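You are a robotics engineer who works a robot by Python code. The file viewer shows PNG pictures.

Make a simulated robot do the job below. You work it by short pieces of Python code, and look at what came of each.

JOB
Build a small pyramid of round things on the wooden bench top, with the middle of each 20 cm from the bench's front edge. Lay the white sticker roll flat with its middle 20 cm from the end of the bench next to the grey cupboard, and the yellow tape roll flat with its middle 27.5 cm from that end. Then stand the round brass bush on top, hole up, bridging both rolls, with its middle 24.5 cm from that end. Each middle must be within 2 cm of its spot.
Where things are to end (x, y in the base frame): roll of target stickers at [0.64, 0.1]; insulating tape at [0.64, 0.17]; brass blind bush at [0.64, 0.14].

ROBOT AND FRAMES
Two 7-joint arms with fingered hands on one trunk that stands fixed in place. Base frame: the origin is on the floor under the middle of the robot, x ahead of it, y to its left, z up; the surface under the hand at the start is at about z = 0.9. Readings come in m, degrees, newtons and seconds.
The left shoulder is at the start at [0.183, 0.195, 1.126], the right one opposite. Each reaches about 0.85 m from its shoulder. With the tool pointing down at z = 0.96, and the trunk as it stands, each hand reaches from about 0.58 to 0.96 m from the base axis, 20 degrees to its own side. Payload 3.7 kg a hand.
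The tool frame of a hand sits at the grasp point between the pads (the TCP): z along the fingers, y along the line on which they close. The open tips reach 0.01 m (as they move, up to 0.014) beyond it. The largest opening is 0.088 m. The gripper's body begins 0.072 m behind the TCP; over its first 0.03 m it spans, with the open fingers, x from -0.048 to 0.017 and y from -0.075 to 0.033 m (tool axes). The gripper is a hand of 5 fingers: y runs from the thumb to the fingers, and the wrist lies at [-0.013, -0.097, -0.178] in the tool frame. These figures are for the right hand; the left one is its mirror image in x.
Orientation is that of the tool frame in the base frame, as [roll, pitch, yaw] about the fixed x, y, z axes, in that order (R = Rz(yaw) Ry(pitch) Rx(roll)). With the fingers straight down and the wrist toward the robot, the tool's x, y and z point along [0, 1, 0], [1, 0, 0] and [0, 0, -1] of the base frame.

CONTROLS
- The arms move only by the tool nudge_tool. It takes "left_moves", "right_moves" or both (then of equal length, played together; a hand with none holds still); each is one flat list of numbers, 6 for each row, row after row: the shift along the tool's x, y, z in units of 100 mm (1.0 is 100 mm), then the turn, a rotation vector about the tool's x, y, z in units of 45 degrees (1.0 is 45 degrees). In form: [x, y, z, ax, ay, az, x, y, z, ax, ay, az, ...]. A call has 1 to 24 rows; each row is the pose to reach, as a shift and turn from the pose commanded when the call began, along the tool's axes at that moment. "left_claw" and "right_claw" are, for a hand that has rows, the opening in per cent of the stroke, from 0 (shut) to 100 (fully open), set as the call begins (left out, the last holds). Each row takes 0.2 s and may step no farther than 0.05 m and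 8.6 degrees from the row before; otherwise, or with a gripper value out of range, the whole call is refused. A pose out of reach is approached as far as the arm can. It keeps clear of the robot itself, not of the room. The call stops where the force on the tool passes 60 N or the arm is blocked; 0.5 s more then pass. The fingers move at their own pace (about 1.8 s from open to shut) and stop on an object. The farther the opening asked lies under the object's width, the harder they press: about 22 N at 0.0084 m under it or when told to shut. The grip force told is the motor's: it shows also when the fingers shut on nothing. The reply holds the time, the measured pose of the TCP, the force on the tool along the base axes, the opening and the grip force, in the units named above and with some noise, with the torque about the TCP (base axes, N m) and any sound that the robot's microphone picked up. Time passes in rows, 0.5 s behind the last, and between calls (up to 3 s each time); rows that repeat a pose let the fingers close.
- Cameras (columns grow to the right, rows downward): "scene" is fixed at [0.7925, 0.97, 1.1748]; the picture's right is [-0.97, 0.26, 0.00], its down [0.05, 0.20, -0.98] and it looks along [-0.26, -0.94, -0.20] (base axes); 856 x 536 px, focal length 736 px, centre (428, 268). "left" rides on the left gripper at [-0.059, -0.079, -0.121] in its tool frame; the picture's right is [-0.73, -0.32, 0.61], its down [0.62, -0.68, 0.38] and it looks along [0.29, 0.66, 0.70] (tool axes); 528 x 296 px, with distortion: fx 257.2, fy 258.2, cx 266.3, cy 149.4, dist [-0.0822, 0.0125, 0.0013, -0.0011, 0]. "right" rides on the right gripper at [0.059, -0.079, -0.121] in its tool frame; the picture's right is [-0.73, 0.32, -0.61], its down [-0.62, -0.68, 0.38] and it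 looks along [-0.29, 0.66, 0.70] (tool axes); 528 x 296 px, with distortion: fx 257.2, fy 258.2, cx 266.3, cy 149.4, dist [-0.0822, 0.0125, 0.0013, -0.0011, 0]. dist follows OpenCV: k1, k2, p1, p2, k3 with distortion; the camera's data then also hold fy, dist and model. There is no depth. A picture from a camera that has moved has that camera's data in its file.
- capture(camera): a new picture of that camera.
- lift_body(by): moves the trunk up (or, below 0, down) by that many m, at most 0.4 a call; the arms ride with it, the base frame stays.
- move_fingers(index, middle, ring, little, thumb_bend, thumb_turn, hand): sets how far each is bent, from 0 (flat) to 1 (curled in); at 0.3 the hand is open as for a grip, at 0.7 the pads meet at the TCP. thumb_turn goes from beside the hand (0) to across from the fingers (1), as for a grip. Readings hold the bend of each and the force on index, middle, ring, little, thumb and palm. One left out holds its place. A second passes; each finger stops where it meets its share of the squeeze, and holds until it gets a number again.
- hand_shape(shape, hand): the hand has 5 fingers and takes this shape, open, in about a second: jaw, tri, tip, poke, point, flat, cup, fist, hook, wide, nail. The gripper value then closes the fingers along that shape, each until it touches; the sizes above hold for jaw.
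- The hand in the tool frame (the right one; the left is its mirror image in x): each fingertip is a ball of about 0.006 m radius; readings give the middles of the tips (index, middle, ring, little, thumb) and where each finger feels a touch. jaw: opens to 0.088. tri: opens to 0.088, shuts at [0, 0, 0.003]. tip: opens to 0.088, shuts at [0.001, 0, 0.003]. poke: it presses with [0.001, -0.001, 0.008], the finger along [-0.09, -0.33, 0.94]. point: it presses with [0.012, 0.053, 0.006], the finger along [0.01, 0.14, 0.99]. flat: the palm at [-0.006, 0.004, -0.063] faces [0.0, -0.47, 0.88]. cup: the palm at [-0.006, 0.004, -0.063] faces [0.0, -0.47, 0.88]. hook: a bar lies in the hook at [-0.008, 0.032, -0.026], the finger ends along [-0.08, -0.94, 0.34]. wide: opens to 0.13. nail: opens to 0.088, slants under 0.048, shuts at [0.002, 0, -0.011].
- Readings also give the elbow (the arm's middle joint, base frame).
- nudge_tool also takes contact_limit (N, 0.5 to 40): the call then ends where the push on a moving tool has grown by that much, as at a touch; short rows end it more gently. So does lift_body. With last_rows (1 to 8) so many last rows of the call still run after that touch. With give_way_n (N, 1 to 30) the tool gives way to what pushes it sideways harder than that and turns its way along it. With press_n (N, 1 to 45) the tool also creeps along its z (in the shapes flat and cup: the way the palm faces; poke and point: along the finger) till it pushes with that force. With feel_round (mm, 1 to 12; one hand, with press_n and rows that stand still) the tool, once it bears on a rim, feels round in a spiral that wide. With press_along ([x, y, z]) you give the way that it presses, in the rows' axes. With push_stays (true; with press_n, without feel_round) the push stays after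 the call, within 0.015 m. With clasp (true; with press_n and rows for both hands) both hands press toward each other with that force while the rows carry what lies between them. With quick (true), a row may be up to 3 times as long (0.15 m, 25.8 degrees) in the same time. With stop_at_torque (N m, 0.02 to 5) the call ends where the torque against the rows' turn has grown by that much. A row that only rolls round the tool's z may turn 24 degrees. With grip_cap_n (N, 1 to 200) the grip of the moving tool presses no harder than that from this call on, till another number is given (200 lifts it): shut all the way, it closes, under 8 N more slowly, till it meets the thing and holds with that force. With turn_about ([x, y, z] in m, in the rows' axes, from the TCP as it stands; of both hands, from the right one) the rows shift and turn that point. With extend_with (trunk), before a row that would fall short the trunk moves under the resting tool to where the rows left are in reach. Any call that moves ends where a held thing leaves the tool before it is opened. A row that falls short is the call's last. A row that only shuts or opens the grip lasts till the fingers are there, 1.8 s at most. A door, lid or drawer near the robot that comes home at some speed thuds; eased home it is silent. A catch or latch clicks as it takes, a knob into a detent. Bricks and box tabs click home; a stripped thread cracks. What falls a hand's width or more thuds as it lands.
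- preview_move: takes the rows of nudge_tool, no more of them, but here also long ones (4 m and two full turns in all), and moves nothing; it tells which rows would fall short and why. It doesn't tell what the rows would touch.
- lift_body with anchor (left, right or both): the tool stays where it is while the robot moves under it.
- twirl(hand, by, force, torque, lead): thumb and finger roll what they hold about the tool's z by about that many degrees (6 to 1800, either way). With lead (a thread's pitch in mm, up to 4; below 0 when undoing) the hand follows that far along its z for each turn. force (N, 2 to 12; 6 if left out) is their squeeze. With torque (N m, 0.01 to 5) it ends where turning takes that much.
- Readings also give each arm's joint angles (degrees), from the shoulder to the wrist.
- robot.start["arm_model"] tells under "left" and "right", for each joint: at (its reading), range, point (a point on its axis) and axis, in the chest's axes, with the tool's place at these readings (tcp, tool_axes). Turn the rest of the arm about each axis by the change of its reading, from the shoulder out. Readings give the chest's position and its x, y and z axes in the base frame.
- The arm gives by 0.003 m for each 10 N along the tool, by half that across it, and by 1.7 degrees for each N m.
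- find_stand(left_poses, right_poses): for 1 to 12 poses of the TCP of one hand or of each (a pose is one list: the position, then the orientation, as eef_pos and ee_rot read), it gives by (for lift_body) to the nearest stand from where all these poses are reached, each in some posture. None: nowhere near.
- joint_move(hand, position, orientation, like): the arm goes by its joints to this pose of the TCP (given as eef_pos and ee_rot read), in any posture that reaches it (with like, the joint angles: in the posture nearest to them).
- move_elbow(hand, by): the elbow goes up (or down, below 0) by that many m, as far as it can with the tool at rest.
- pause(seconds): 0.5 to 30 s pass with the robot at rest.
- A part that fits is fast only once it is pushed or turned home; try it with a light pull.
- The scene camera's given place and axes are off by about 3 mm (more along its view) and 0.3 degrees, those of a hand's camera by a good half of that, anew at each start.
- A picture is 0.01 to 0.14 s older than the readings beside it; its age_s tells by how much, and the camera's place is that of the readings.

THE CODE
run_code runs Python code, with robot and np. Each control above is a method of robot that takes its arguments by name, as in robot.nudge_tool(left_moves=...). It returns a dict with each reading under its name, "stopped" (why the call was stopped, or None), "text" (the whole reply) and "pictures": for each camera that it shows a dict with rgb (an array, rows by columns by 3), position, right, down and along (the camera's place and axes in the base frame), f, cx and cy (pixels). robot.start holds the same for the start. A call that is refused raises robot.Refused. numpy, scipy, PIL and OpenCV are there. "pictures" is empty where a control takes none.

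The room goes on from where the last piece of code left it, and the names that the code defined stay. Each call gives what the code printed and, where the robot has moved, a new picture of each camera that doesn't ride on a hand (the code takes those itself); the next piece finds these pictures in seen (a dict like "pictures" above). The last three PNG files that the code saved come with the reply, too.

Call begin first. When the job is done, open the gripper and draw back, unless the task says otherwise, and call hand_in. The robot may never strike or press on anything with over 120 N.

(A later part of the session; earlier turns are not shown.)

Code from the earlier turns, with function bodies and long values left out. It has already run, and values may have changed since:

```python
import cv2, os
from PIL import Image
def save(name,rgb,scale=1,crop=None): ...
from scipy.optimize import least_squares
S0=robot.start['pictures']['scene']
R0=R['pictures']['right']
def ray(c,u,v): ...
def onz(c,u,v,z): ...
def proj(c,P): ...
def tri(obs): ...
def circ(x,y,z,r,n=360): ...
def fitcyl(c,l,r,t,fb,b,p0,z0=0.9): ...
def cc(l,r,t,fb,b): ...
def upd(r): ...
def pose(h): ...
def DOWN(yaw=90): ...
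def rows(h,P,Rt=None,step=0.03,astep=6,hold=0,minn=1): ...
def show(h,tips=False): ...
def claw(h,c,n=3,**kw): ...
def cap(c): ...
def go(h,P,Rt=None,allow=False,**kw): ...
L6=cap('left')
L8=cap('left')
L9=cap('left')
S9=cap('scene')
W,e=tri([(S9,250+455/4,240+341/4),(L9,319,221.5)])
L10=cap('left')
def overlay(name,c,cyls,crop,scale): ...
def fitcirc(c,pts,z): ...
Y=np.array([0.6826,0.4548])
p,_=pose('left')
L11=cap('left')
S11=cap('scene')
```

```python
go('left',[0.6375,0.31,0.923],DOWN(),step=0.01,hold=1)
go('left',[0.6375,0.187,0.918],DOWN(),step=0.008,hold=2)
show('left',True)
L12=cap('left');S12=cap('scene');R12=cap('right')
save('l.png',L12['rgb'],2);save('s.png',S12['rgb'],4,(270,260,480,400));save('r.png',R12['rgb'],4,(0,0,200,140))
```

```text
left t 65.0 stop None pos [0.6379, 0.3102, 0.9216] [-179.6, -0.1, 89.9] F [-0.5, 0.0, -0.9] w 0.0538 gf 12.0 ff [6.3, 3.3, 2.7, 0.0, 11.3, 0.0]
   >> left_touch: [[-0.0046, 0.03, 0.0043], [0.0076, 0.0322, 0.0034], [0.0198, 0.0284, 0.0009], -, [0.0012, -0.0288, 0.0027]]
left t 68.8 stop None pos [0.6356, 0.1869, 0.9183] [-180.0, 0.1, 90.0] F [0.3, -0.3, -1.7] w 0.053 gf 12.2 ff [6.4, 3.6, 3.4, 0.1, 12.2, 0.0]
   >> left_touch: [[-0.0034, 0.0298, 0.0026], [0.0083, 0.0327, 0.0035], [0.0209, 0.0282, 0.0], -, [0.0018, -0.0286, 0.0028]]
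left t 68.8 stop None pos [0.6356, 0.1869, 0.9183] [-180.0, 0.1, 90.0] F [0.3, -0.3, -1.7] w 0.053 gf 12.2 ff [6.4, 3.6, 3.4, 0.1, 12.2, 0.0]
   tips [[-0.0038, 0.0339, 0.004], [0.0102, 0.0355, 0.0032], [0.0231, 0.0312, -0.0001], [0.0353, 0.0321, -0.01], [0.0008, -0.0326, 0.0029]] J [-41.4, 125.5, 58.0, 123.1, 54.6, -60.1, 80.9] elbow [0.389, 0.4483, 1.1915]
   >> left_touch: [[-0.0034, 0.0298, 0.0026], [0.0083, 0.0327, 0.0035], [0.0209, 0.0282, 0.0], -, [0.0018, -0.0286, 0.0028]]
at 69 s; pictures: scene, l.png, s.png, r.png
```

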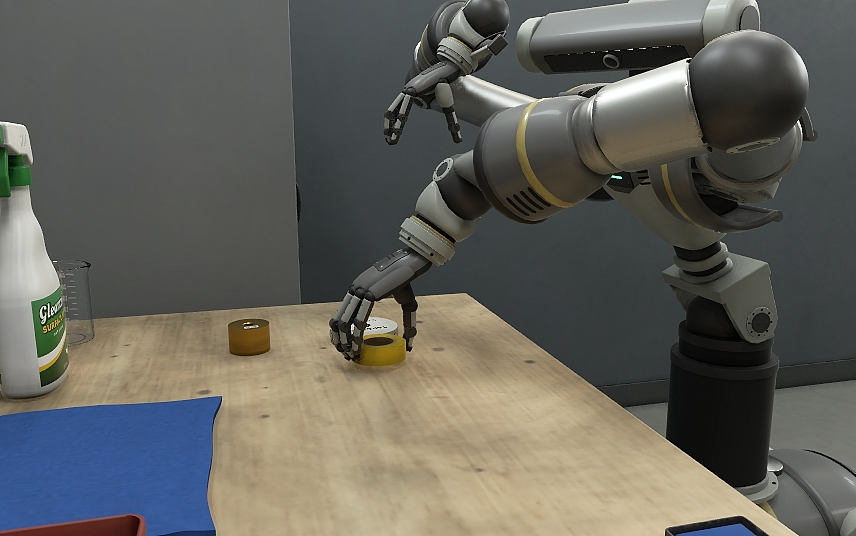

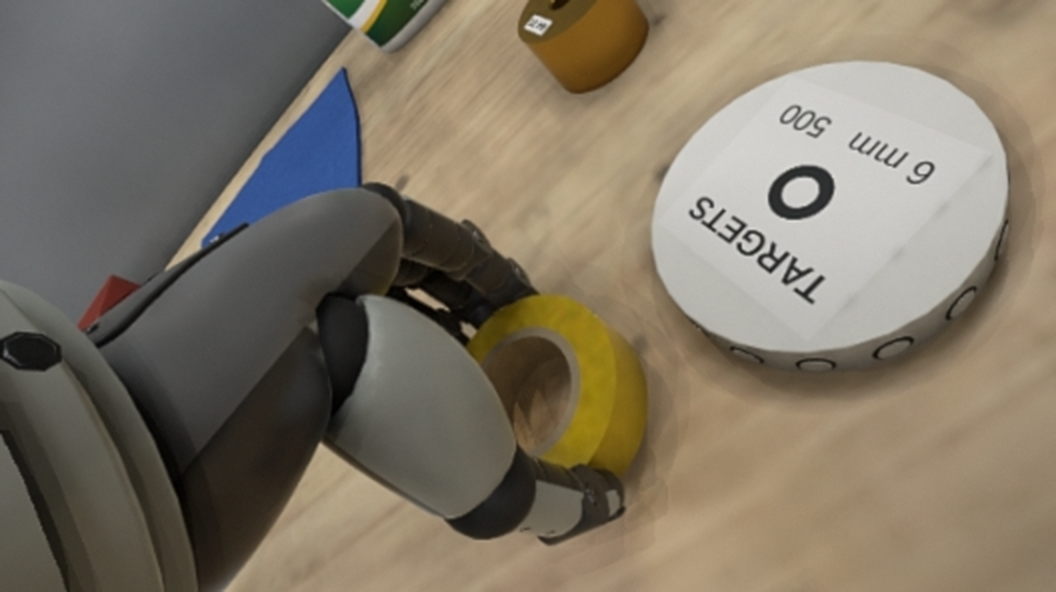

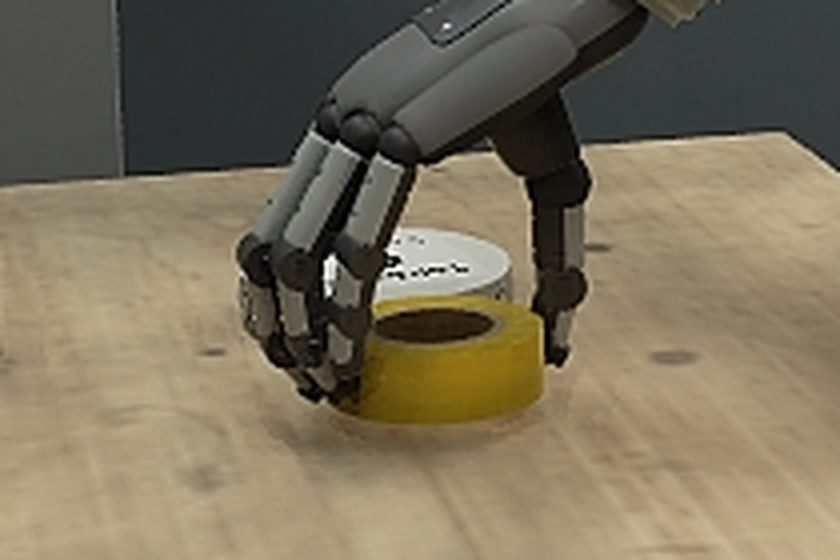

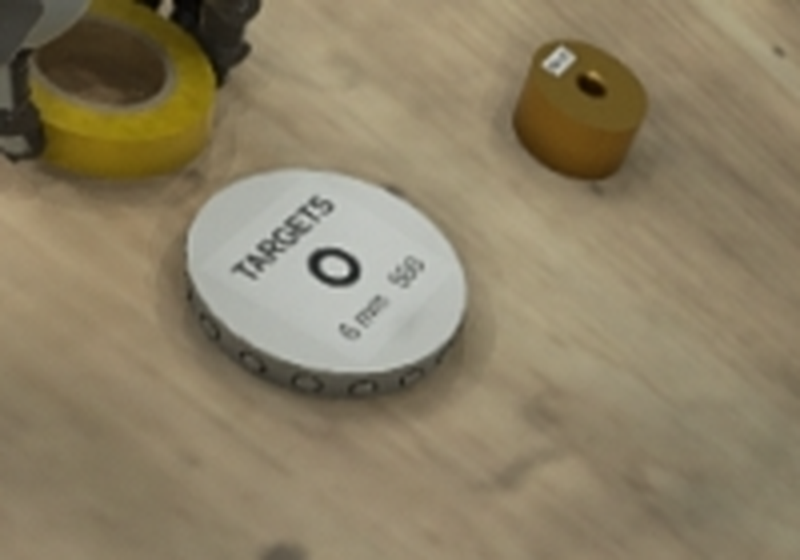

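```python
p,_=pose('left')
print('white',tri([(S9,250+455/4,240+341/4),(L9,319,221.5),(L12,400.5,96),(R12,335/4,267/4)]), onz(L12,400.5,96,0.9175))
print('white rim',fitcirc(L12,np.array([(652,230),(700,122),(860,61),(980,110),(1008,190),(950,295),(800,352),(690,315)])/2,0.9175))
zt=p[2]-0.9114+0.919
yc,e=fitcirc(L12,np.array([(530,335),(490,358),(560,352),(572,385),(560,425),(535,453)])/2,zt);print('yellow',yc,e,yc[:2]-p[:2])
print(tri([(S12,270+432/4,260+325/4),(R12,102/4,62/4)]))
overlay('l.png',L12,[(*yc[:2],zt,0.0312),(*yc[:2],zt,yc[2]),(*yc[:2],zt-0.019,0.0312)],(210,120,380,270),6)
```

```text
white (array([0.637 , 0.0996, 0.9192]), [array([ 1.9, -0.1]), array([-0.2,  0.3]), array([-5.9,  0.4]), array([2.1, 1.4])]) [0.636  0.0972 0.9175]
white rim (array([0.6363, 0.0974, 0.0424]), array([-0.0007,  0.0012, -0.0006, -0.0005,  0.0002,  0.0004,  0.0003,
       -0.0004]))
yellow [0.6363 0.1911 0.0185] [ 0.0001  0.     -0.0004  0.0004 -0.0001 -0.    ] [0.0007 0.0042]
(array([0.639 , 0.1942, 0.9266]), [array([1.1, 0.5]), array([ 1.1, -0.4])])
at 69 s; pictures: l.png
```

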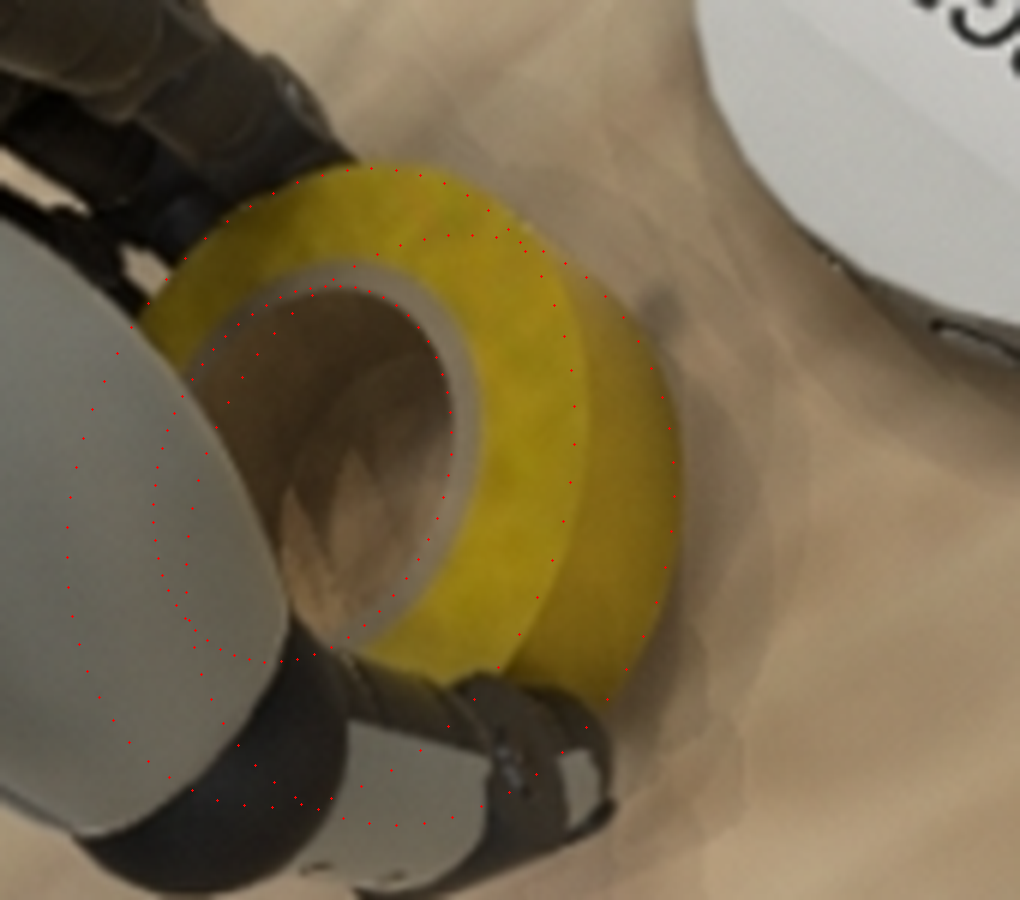

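```python
go('left',[0.636,0.1695,0.914],DOWN(),step=0.003,hold=2,contact_limit=4)
L13=cap('left');R13=cap('right')
save('l.png',L13['rgb'],4,(200,20,480,280));save('r.png',R13['rgb'],4,(0,0,200,140))
```

```text
left t 70.6 stop None pos [0.6374, 0.1713, 0.9135] [180.0, -0.6, 89.9] F [0.6, 0.4, -0.9] w 0.0513 gf 11.8 ff [6.6, 2.9, 3.0, 0.1, 11.8, 0.1]
   >> left_touch: [[-0.0034, 0.0304, 0.0031], [0.009, 0.0311, 0.0029], [0.0203, 0.0282, -0.0008], -, [0.001, -0.0286, 0.0021]]
at 71 s; pictures: scene, l.png, r.png
```

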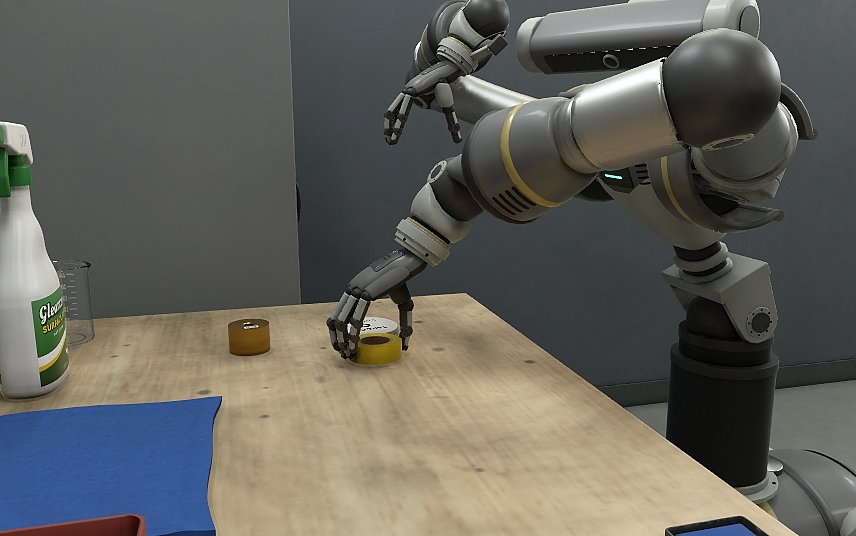

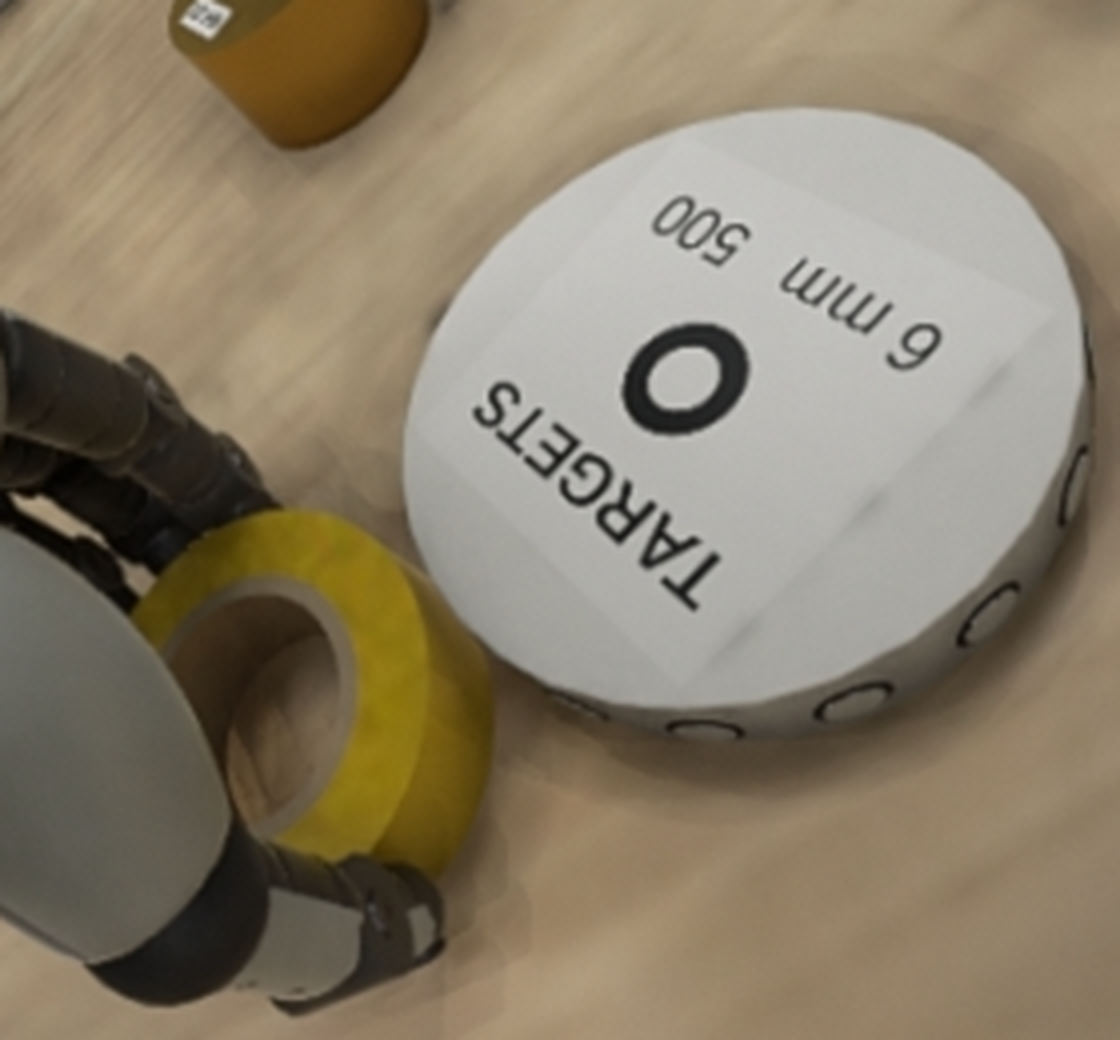

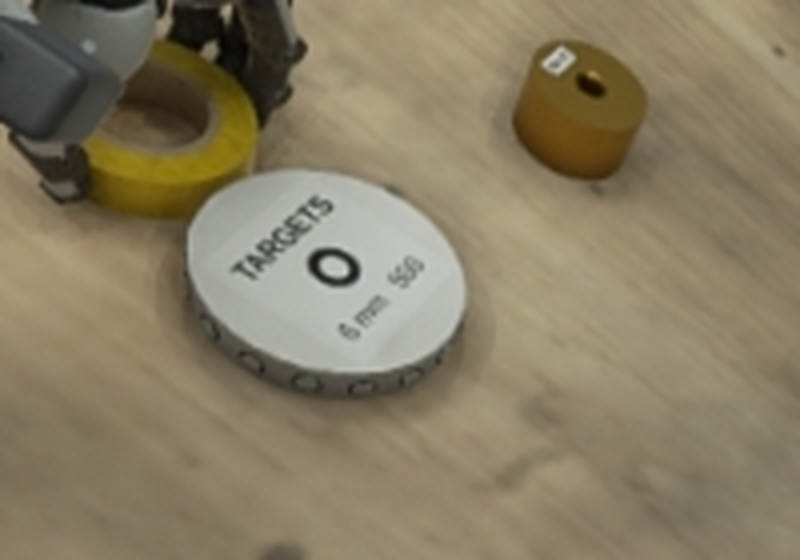

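```python
go('left',[0.6374,0.1703,0.9105],DOWN(),step=0.001,contact_limit=3,allow=True)
claw('left',100,n=5)
p,_=pose('left')
go('left',[p[0],p[1],0.975],DOWN(),step=0.012,hold=2)
L14=cap('left');R14=cap('right');S14=cap('scene')
save('l.png',L14['rgb'],4,(220,56,480,296));save('r.png',R14['rgb'],4,(0,0,200,140));save('s.png',S14['rgb'],6,(310,300,430,380))
```

```text
left t 71.9 stop None pos [0.6364, 0.169, 0.9115] [179.6, 0.3, 89.9] F [-0.2, 0.2, 0.2] w 0.0517 gf 11.8 ff [6.3, 3.0, 3.1, 0.1, 11.7, 0.0]
   >> left_touch: [[-0.0036, 0.03, 0.0022], [0.0083, 0.0313, 0.0032], [0.0203, 0.0283, -0.0004], -, [0.0011, -0.0283, 0.0017]]
left t 77.9 stop None pos [0.6364, 0.1689, 0.9114] [179.6, 0.3, 89.9] F [0.3, 0.2, 0.8] w 0.0833 gf 0.0 ff [0.1, 0.1, 0.0, 0.1, 0.1, 0.0]
   tips [[-0.0052, 0.0504, 0.0023], [0.0095, 0.0484, 0.0035], [0.0222, 0.0512, 0.0], [0.036, 0.0481, -0.0158], [-0.0004, -0.0497, 0.0012]] J [-42.9, 128.7, 58.2, 123.1, 52.5, -60.8, 84.9] elbow [0.4016, 0.4404, 1.1928]
left t 79.6 stop None pos [0.6364, 0.1692, 0.9741] [-179.9, 0.0, 89.9] F [-0.3, 0.0, 0.5] w 0.0833 gf 0.1 ff [0.0, 0.0, 0.0, 0.1, 0.0, 0.1]
at 80 s; pictures: scene, l.png, r.png, s.png
```

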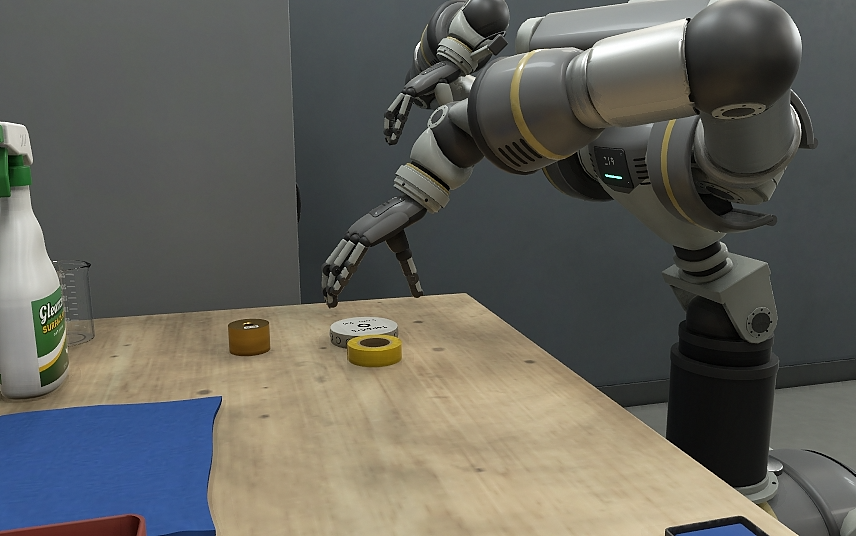

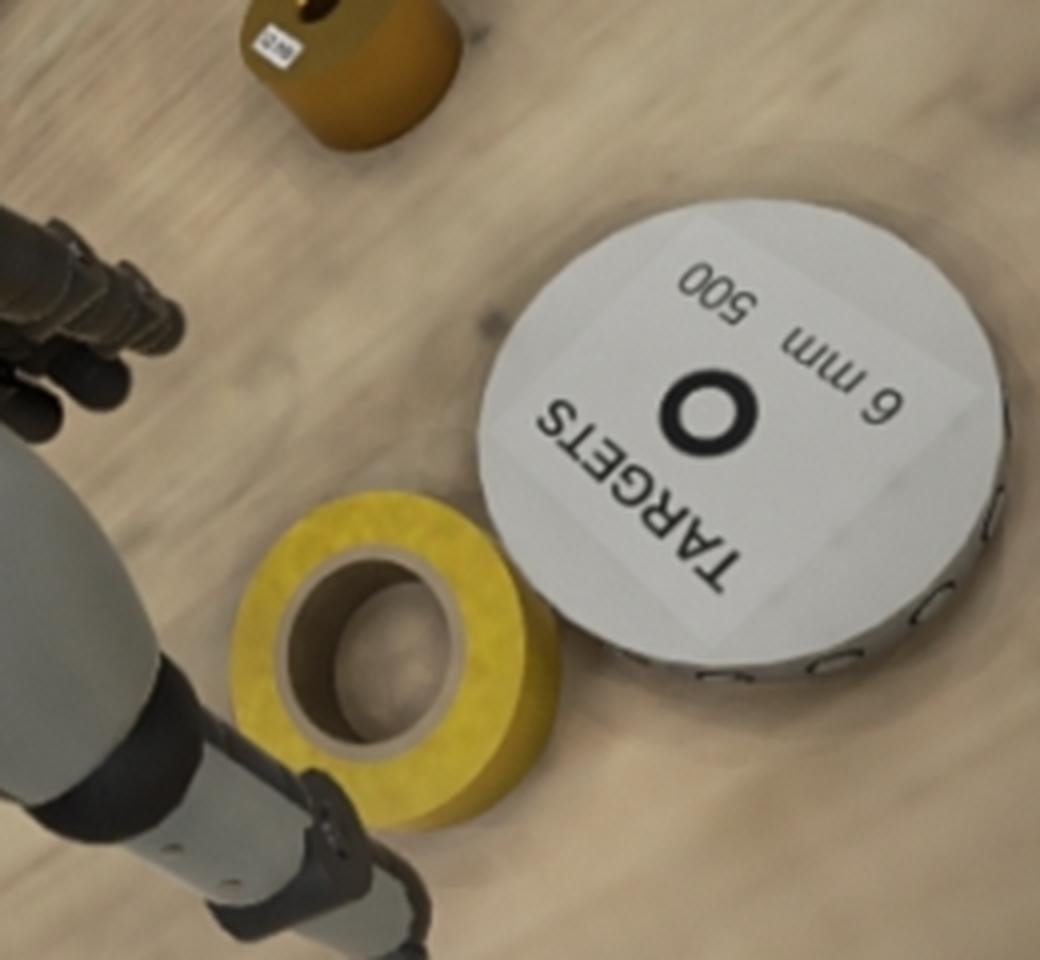

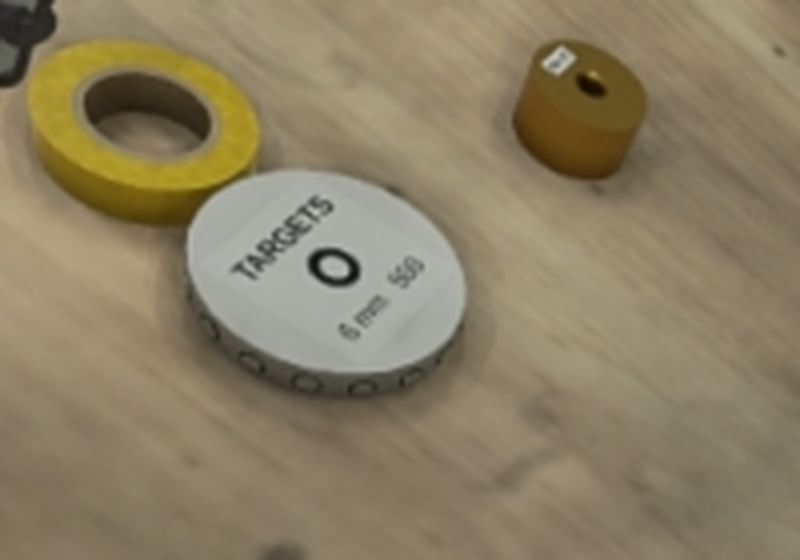

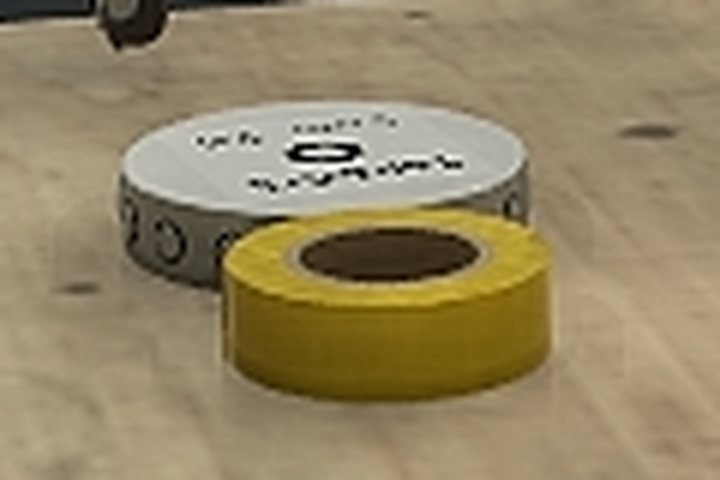

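```python
def c14(pts): return np.array(pts)/4+[220,56]
print('white',onz(L14,*c14([(708,413)])[0],0.917),fitcirc(L14,c14([(478,430),(560,262),(750,198),(930,260),(1003,420),(920,600),(720,665),(540,595)]),0.917))
print('yellow',fitcirc(L14,c14([(232,670),(290,540),(390,490),(485,530),(525,640),(490,755),(400,825)]),0.919))
print('yel tri',tri([(S14,310+388/6,300+255/6),(R14,147/4,112/4),(L14,*c14([(370,650)])[0])]))
print('bottle',onz(S0,35,397,0.9),onz(S0,70,375,0.9),'beaker',onz(S0,75,340,0.9))
print('bush',tri([(S0,215+33.5,305+19.3),(R0,145+37,40+23.7),(R14,591/4,84/4),(L6,311.5,20),(L8,208,74)]))
print(robot.preview_move(left_moves=rows('left',[0.777,0.103,0.975],DOWN()))['text'])
go('left',[0.776,0.105,0.98],DOWN(),step=0.02,hold=2)
show('left',True)
L15=cap('left');S15=cap('scene')
save('l.png',L15['rgb'],2)
```

```text
white [0.6371 0.0989 0.917 ] (array([0.6372, 0.099 , 0.0425]), array([-0.0006,  0.0011, -0.0005, -0.0002, -0.0001,  0.0006, -0.0002,
       -0.0001]))
yellow (array([0.6375, 0.173 , 0.0309]), array([ 0.0004, -0.001 ,  0.0005,  0.0006, -0.0004, -0.0007,  0.0005]))
yel tri (array([0.6384, 0.1748, 0.9196]), [array([1.7, 0.1]), array([2.3, 1.4]), array([-3.2,  0.2])])
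bottle [0.9893 0.2008 0.9   ] [0.9682 0.1409 0.9   ] beaker [0.9872 0.0051 0.9   ]
bush (array([0.7767, 0.1033, 0.9326]), [array([ 1.2, -0.6]), array([1.1, 0.7]), array([1.8, 0.8]), array([-2.8,  1.8]), array([-0.2,  2.3])])
left hand would fall short: row 6 (row 6: joint 2 at its end (1 is at the shoulder); short by 0.006 m and 0.0 degrees; another posture of the arm reaches the last pose; with extend_with the robot looks for a place from which the rows are in reach)
left fingertips at the last pose, as now bent (base frame): [[0.828, 0.099, 0.973], [0.827, 0.114, 0.971], [0.829, 0.127, 0.975], [0.826, 0.14, 0.991], [0.728, 0.103, 0.974]]
left t 81.7 stop None pos [0.7741, 0.1075, 0.9807] [180.0, 0.2, 90.5] F [-0.6, 1.0, 0.5] w 0.0833 gf 0.0 ff [0.0, 0.0, 0.1, 0.1, 0.0, 0.0]
   >> left hand out of reach, approached as far as the arm can: row 8 (row 8: joint 2 at its end (1 is at the shoulder); short by 0.004 m and 0.0 degrees)
left t 81.7 stop None pos [0.7741, 0.1075, 0.9807] [180.0, 0.2, 90.5] F [-0.6, 1.0, 0.5] w 0.0833 gf 0.0 ff [0.0, 0.0, 0.1, 0.1, 0.0, 0.0]
   tips [[-0.0052, 0.0504, 0.0023], [0.0095, 0.0484, 0.0035], [0.0222, 0.0512, 0.0], [0.036, 0.0481, -0.0158], [-0.0004, -0.0497, 0.0012]] J [-59.0, 146.7, 88.2, 87.7, 62.6, -70.4, 60.1] elbow [0.4738, 0.3532, 1.1539]
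   >> left hand out of reach, approached as far as the arm can: row 8 (row 8: joint 2 at its end (1 is at the shoulder); short by 0.004 m and 0.0 degrees)
at 82 s; pictures: scene, l.png
```

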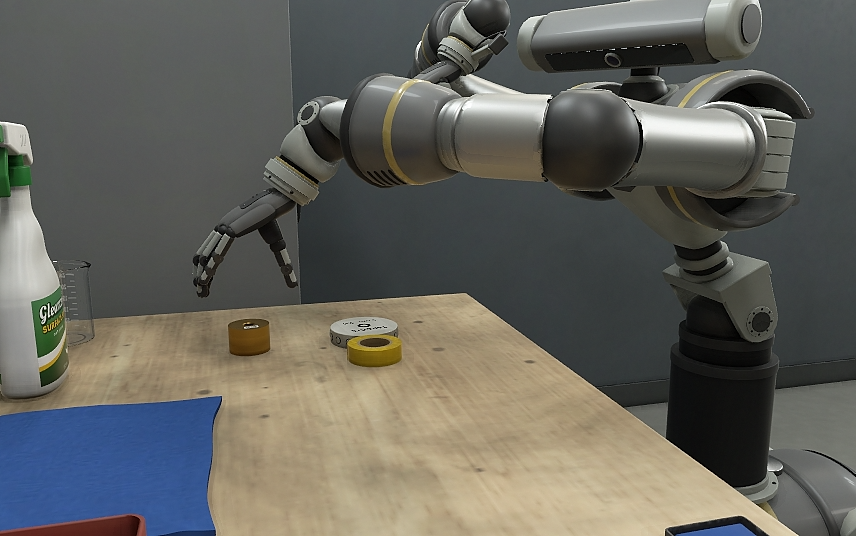

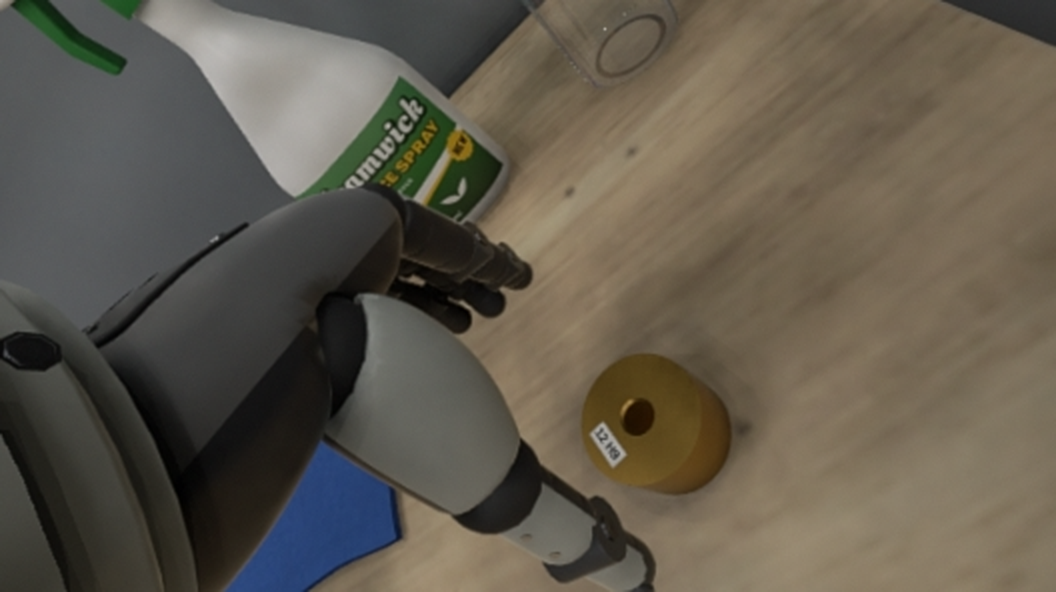

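```python
B=onz(L15,319,208,0.931);print(B)
print(tri([(S0,215+33.5,305+19.3),(R0,145+37,40+23.7),(L15,319,208)]))
YAW=65
DB=DOWN(YAW)
print(robot.preview_move(left_moves=rows('left',[0.776,0.103,0.98],DB))['text'])
print(robot.preview_move(left_moves=rows('left',[0.776,0.103,0.915],DB))['text'])
go('left',[0.776,0.103,0.965],DB,step=0.02,astep=4,hold=2)
show('left',True)
L16=cap('left');S16=cap('scene')
save('l.png',L16['rgb'],2)
```

```text
[0.7766 0.1016 0.931 ]
(array([0.7774, 0.1035, 0.9314]), [array([0.6, 0.5]), array([0.9, 0.9]), array([-2.8,  0.4])])
every row is in reach
left fingertips at the last pose, as now bent (base frame): [[0.819, 0.077, 0.977], [0.824, 0.091, 0.975], [0.832, 0.102, 0.979], [0.835, 0.115, 0.995], [0.731, 0.124, 0.979]]
every row is in reach
left fingertips at the last pose, as now bent (base frame): [[0.819, 0.077, 0.912], [0.824, 0.091, 0.91], [0.832, 0.102, 0.914], [0.834, 0.115, 0.93], [0.73, 0.124, 0.914]]
left t 83.6 stop None pos [0.7751, 0.1024, 0.9658] [-179.9, -0.3, 64.9] F [0.1, 0.2, -0.6] w 0.0833 gf 0.1 ff [0.0, 0.1, 0.0, 0.0, 0.0, 0.0]
left t 83.6 stop None pos [0.7751, 0.1024, 0.9658] [-179.9, -0.3, 64.9] F [0.1, 0.2, -0.6] w 0.0833 gf 0.1 ff [0.0, 0.1, 0.0, 0.0, 0.0, 0.0]
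   tips [[-0.0052, 0.0504, 0.0023], [0.0095, 0.0484, 0.0035], [0.0222, 0.0512, 0.0], [0.036, 0.0481, -0.0158], [-0.0004, -0.0497, 0.0012]] J [-55.4, 144.5, 80.1, 84.7, 79.4, -52.3, 29.7] elbow [0.4671, 0.3677, 1.1634]
at 84 s; pictures: scene, l.png
```

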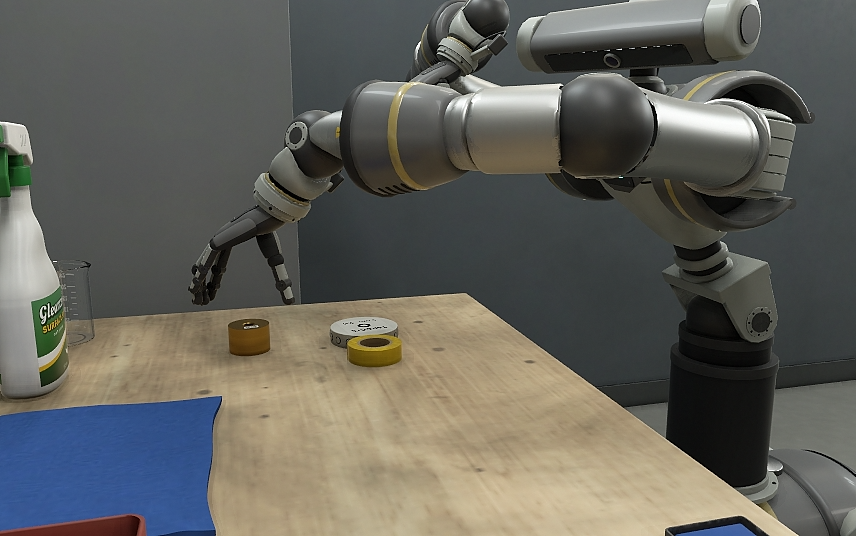

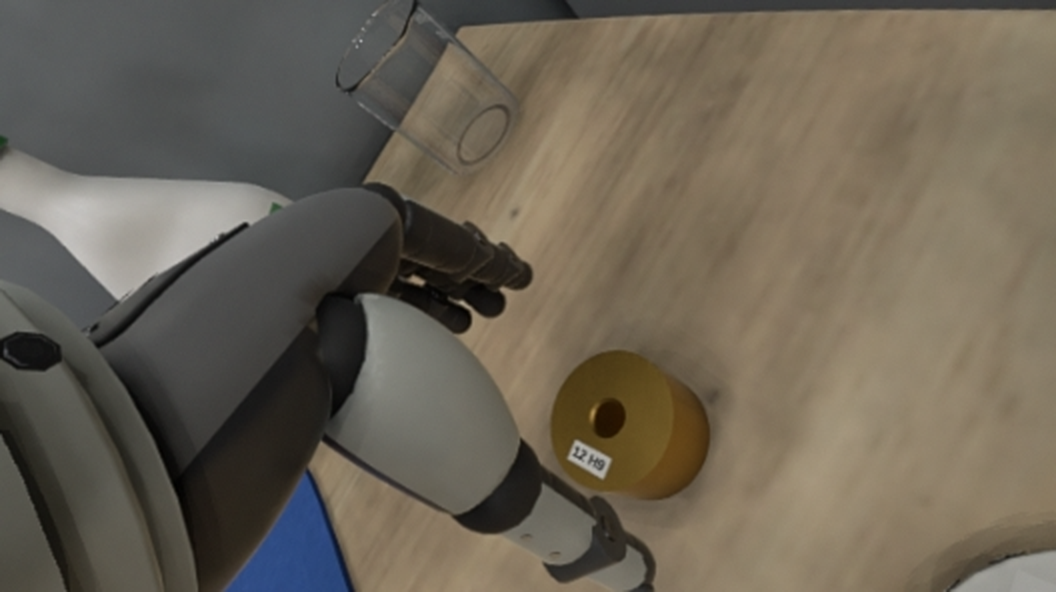

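```python
B=onz(L16,304,209,0.931);print(B)
G=np.array([0.7768,0.1025,0])-DB.apply([0.002,0,0]);print(G)
go('left',[G[0],G[1],0.94],DB,step=0.01,hold=1)
go('left',[G[0],G[1],0.917],DB,step=0.004,hold=1,contact_limit=4)
claw('left',0,n=8,grip_cap_n=25)
p,_=pose('left')
go('left',p+[0,0,0.010],DB,step=0.002,hold=4)
show('left',True)
L17=cap('left');S17=cap('scene')
save('l.png',L17['rgb'],2);save('s.png',S17['rgb'],5,(170,260,330,380))
```

```text
[0.7748 0.102  0.931 ]
[0.776  0.1007 0.    ]
left t 84.7 stop None pos [0.7759, 0.1015, 0.9385] [179.9, 0.2, 64.8] F [0.7, -0.6, -0.5] w 0.0833 gf 0.1 ff [0.1, 0.0, 0.0, 0.0, 0.0, 0.0]
left t 86.4 stop None pos [0.7761, 0.0999, 0.9184] [179.9, 0.2, 64.8] F [0.4, 0.5, -0.3] w 0.0833 gf 0.1 ff [0.0, 0.0, 0.1, 0.1, 0.1, 0.0]
left t 89.7 stop None pos [0.7761, 0.1, 0.9182] [179.9, 0.2, 64.8] F [-0.6, -0.5, 0.0] w 0.0359 gf 15.3 ff [8.0, 5.6, 0.3, 0.1, 14.6, 0.0]
   tips [[-0.0056, 0.0248, 0.003], [0.0095, 0.024, 0.0042], [0.0226, 0.018, 0.0002], [0.0368, 0.0187, -0.01], [0.0001, -0.0287, 0.0033]] J [-56.7, 145.7, 73.6, 84.2, 77.8, -45.1, 32.9] elbow [0.4717, 0.359, 1.1523]
   >> left_touch: [[-0.0044, 0.0201, 0.0033], [0.008, 0.0209, 0.0041], -, -, [0.0003, -0.0264, 0.0031]]
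left t 91.8 stop None pos [0.777, 0.101, 0.9276] [-179.9, -0.1, 65.3] F [0.4, -0.6, -4.6] w 0.0336 gf 21.8 ff [12.3, 7.7, 1.3, 0.0, 19.7, 0.0]
   >> left_touch: [[-0.0042, 0.0214, 0.003], [0.0076, 0.0203, 0.0047], [0.0201, 0.0127, 0.0004], -, [-0.0008, -0.0247, 0.0036]]
left t 91.8 stop None pos [0.777, 0.101, 0.9276] [-179.9, -0.1, 65.3] F [0.4, -0.6, -4.6] w 0.0336 gf 21.8 ff [12.3, 7.7, 1.3, 0.0, 19.7, 0.0]
   tips [[-0.0046, 0.0235, 0.0044], [0.0093, 0.0244, 0.004], [0.0232, 0.016, -0.0006], [0.0368, 0.0187, -0.01], [-0.0016, -0.0295, 0.0023]] J [-55.4, 145.8, 73.6, 84.3, 78.4, -46.2, 33.1] elbow [0.4727, 0.3607, 1.1608]
   >> left_touch: [[-0.0042, 0.0214, 0.003], [0.0076, 0.0203, 0.0047], [0.0201, 0.0127, 0.0004], -, [-0.0008, -0.0247, 0.0036]]
at 92 s; pictures: scene, l.png, s.png
```

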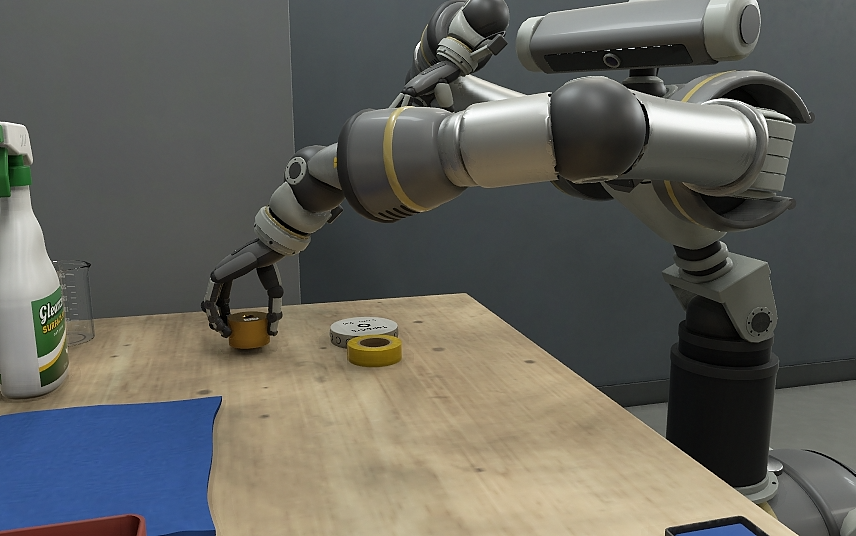

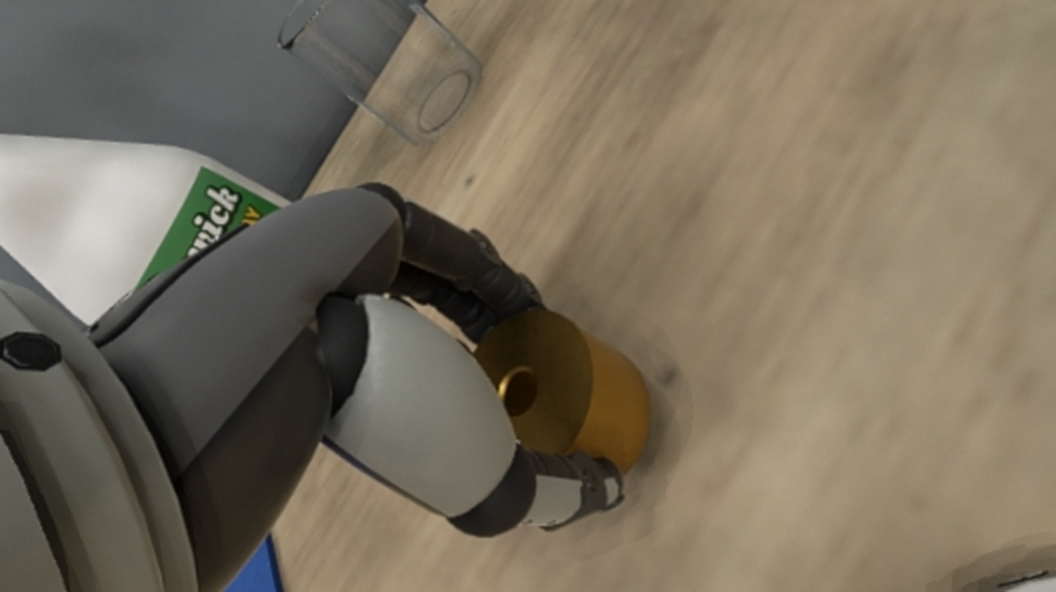

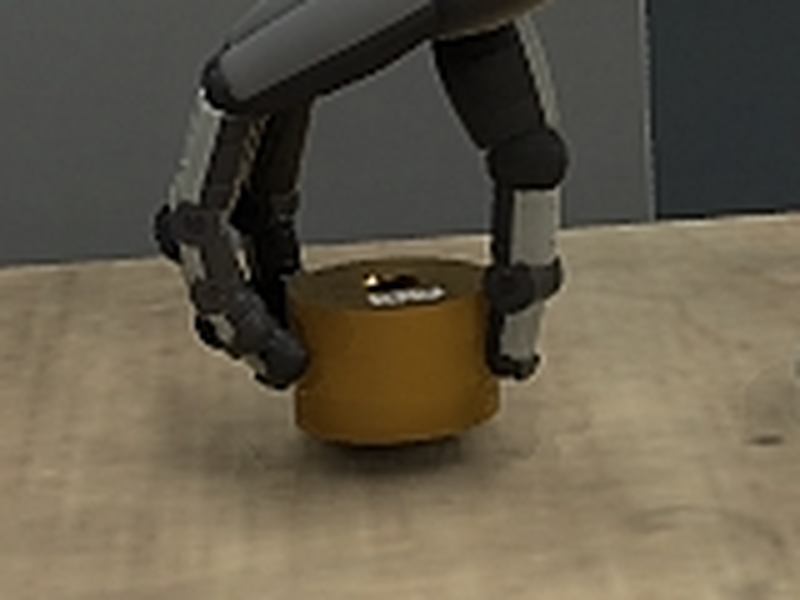

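```python
upd(robot.pause(seconds=2)); show('left',True)
La=cap('left')
d=np.abs(La['rgb'].astype(int)-L17['rgb'].astype(int))[150:240,240:330].mean();print('img diff',d)
p,R_=pose('left')
bc=onz(La,258.5,195,p[2]-0.9182+0.9305);offB=R_.inv().apply(bc-p);print(bc,offB)
assert d<8
TB=np.array([0.6378,0.1378,0])
T=TB-DB.apply([offB[0],offB[1],0]);print(T)
go('left',[p[0],p[1],0.948],DB,step=0.004,hold=1)
go('left',[T[0],T[1],0.948],DB,step=0.007,hold=2)
show('left',True)
L18=cap('left');S18=cap('scene');R18=cap('right')
save('l.png',L18['rgb'],2);save('s.png',S18['rgb'],5,(290,260,450,380));save('r.png',R18['rgb'],4,(0,0,200,140))
```

```text
left t 93.8 stop None pos [0.7771, 0.1009, 0.9273] [-179.8, -0.1, 65.3] F [0.7, -0.2, -3.3] w 0.0335 gf 21.7 ff [12.1, 8.6, 1.5, 0.1, 20.6, 0.1]
   tips [[-0.0046, 0.0235, 0.0044], [0.0093, 0.0244, 0.004], [0.0243, 0.0168, -0.0004], [0.0368, 0.0187, -0.01], [0.0003, -0.0294, 0.0025]] J [-55.5, 145.8, 73.6, 84.3, 78.4, -46.2, 33.1] elbow [0.4727, 0.3607, 1.1608]
   >> left_touch: [[-0.0041, 0.0216, 0.004], [0.0076, 0.0201, 0.0034], [0.0203, 0.0137, 0.0005], -, [0.0002, -0.0253, 0.0031]]
img diff 8.058024691358025
[0.7765 0.1012 0.9396] [ 0.     -0.0007 -0.0123]
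Traceback (most recent call last):
  File "code25", line 7, in <module>
    assert d<8
           ^^^
AssertionError
at 94 s; pictures: scene
```

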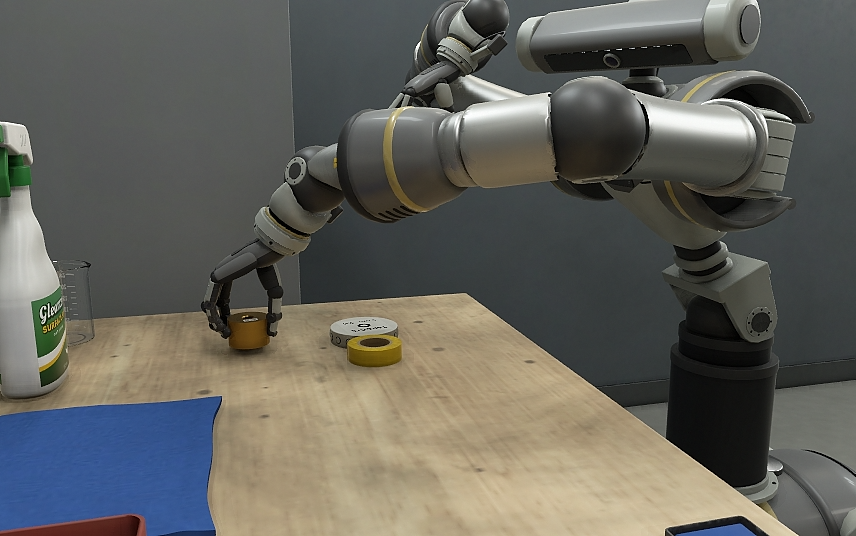

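```python
upd(robot.pause(seconds=2)); show('left',True)
Lb=cap('left');Sb=cap('scene')
def strip(name,ims,crop,sc):
    Image.fromarray(np.hstack([np.array(Image.fromarray(i['rgb']).crop(crop).resize(((crop[2]-crop[0])*sc,(crop[3]-crop[1])*sc),Image.LANCZOS)) for i in ims])).save(name)
strip('l.png',[L17,La,Lb],(225,135,340,260),4)
strip('s.png',[S17,seen['scene'],Sb],(215,295,290,370),6)
```

```text
left t 95.8 stop None pos [0.7771, 0.101, 0.9273] [-179.8, -0.1, 65.3] F [0.1, 0.2, -4.0] w 0.0324 gf 21.8 ff [12.6, 6.8, 3.4, 0.0, 21.4, 0.1]
   tips [[-0.0046, 0.0235, 0.0044], [0.0103, 0.0245, 0.0039], [0.0224, 0.0169, -0.0004], [0.0368, 0.0187, -0.01], [0.0003, -0.0289, 0.0019]] J [-55.5, 145.8, 73.6, 84.3, 78.4, -46.2, 33.1] elbow [0.4727, 0.3607, 1.1608]
   >> left_touch: [[-0.0045, 0.0212, 0.0041], [0.0091, 0.0206, 0.004], [0.0197, 0.0135, 0.0001], -, [0.0007, -0.0252, 0.0026]]
at 96 s; pictures: scene, l.png, s.png
```

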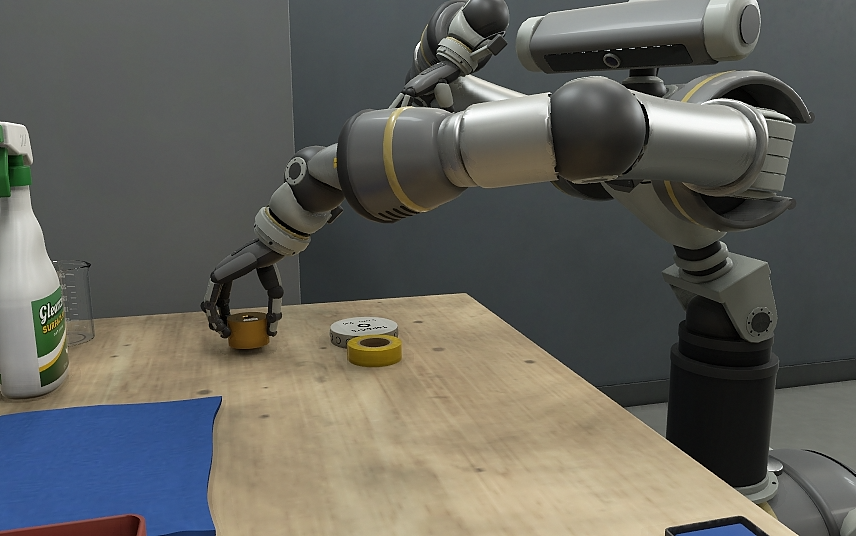

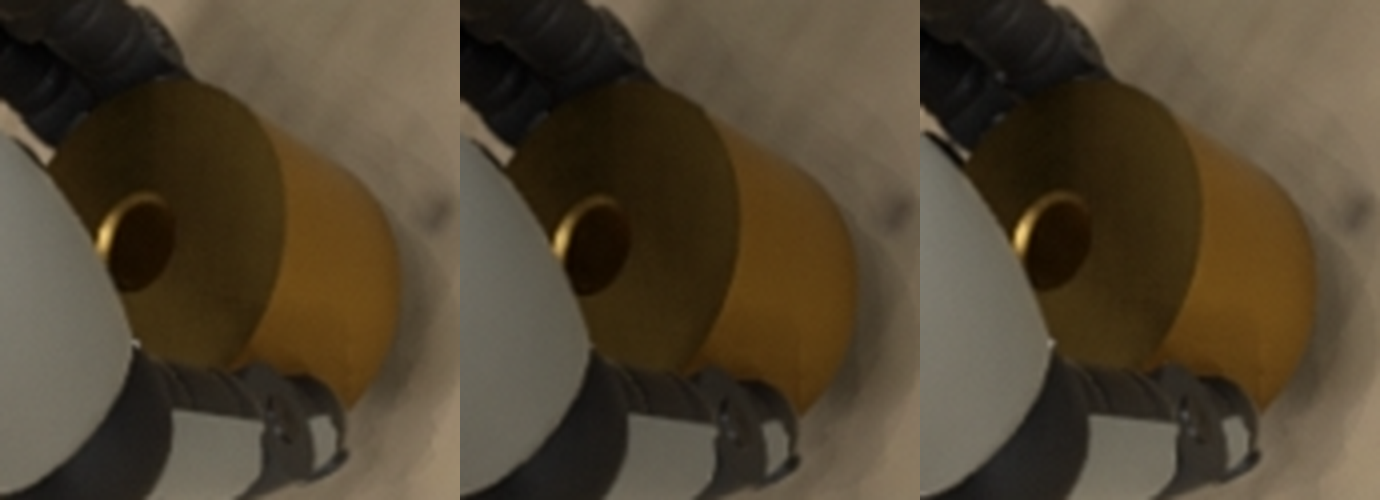

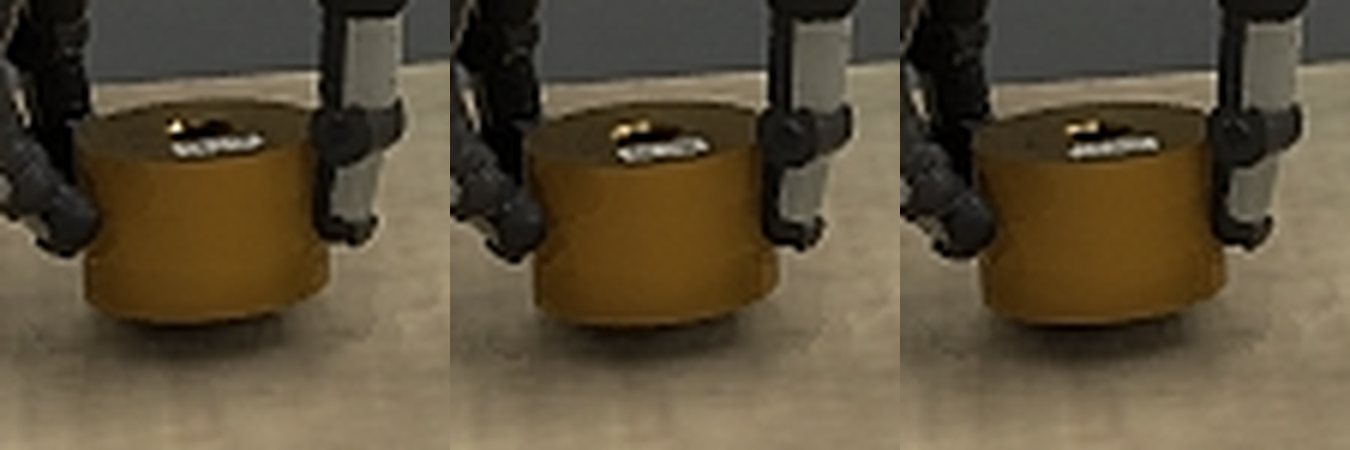

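```python
p,R_=pose('left')
TB=np.array([0.6378,0.1378,0])
T=TB-DB.apply([offB[0],offB[1],0]);print(T)
go('left',[p[0]-0.005,p[1]+0.003,0.948],DB,step=0.004,hold=1)
go('left',[T[0],T[1],0.948],DB,step=0.007,hold=2)
show('left',True)
L18=cap('left');S18=cap('scene');R18=cap('right')
save('l.png',L18['rgb'],2);save('s.png',S18['rgb'],5,(290,260,450,380));save('r.png',R18['rgb'],4,(0,0,200,140))
```

```text
[0.6384 0.1375 0.    ]
left t 97.3 stop None pos [0.7715, 0.1021, 0.9485] [-179.9, -0.1, 65.3] F [0.3, -0.3, -5.1] w 0.0324 gf 22.4 ff [12.6, 6.9, 3.4, 0.1, 21.3, 0.0]
   >> left_touch: [[-0.0041, 0.0213, 0.0053], [0.009, 0.0207, 0.0038], [0.0201, 0.0145, -0.0001], -, [-0.0007, -0.0251, 0.0025]]
left t 101.8 stop None pos [0.6396, 0.1385, 0.947] [-179.9, 0.0, 64.9] F [0.8, -0.2, -4.7] w 0.0326 gf 21.7 ff [13.3, 8.0, 1.9, 0.0, 20.9, 0.0]
   >> left_touch: [[-0.004, 0.021, 0.0046], [0.0074, 0.0223, 0.0036], [0.02, 0.0143, -0.0006], -, [-0.0006, -0.0241, 0.0016]]
left t 101.8 stop None pos [0.6396, 0.1385, 0.947] [-179.9, 0.0, 64.9] F [0.8, -0.2, -4.7] w 0.0326 gf 21.7 ff [13.3, 8.0, 1.9, 0.0, 20.9, 0.0]
   tips [[-0.0046, 0.0235, 0.0044], [0.009, 0.0252, 0.0045], [0.0224, 0.0169, -0.0004], [0.0368, 0.0187, -0.01], [0.0, -0.0283, 0.0014]] J [-48.9, 125.6, 71.8, 119.4, 66.8, -53.3, 49.4] elbow [0.3944, 0.4504, 1.1742]
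   >> left_touch: [[-0.004, 0.021, 0.0046], [0.0074, 0.0223, 0.0036], [0.02, 0.0143, -0.0006], -, [-0.0006, -0.0241, 0.0016]]
at 102 s; pictures: scene, l.png, s.png, r.png
```

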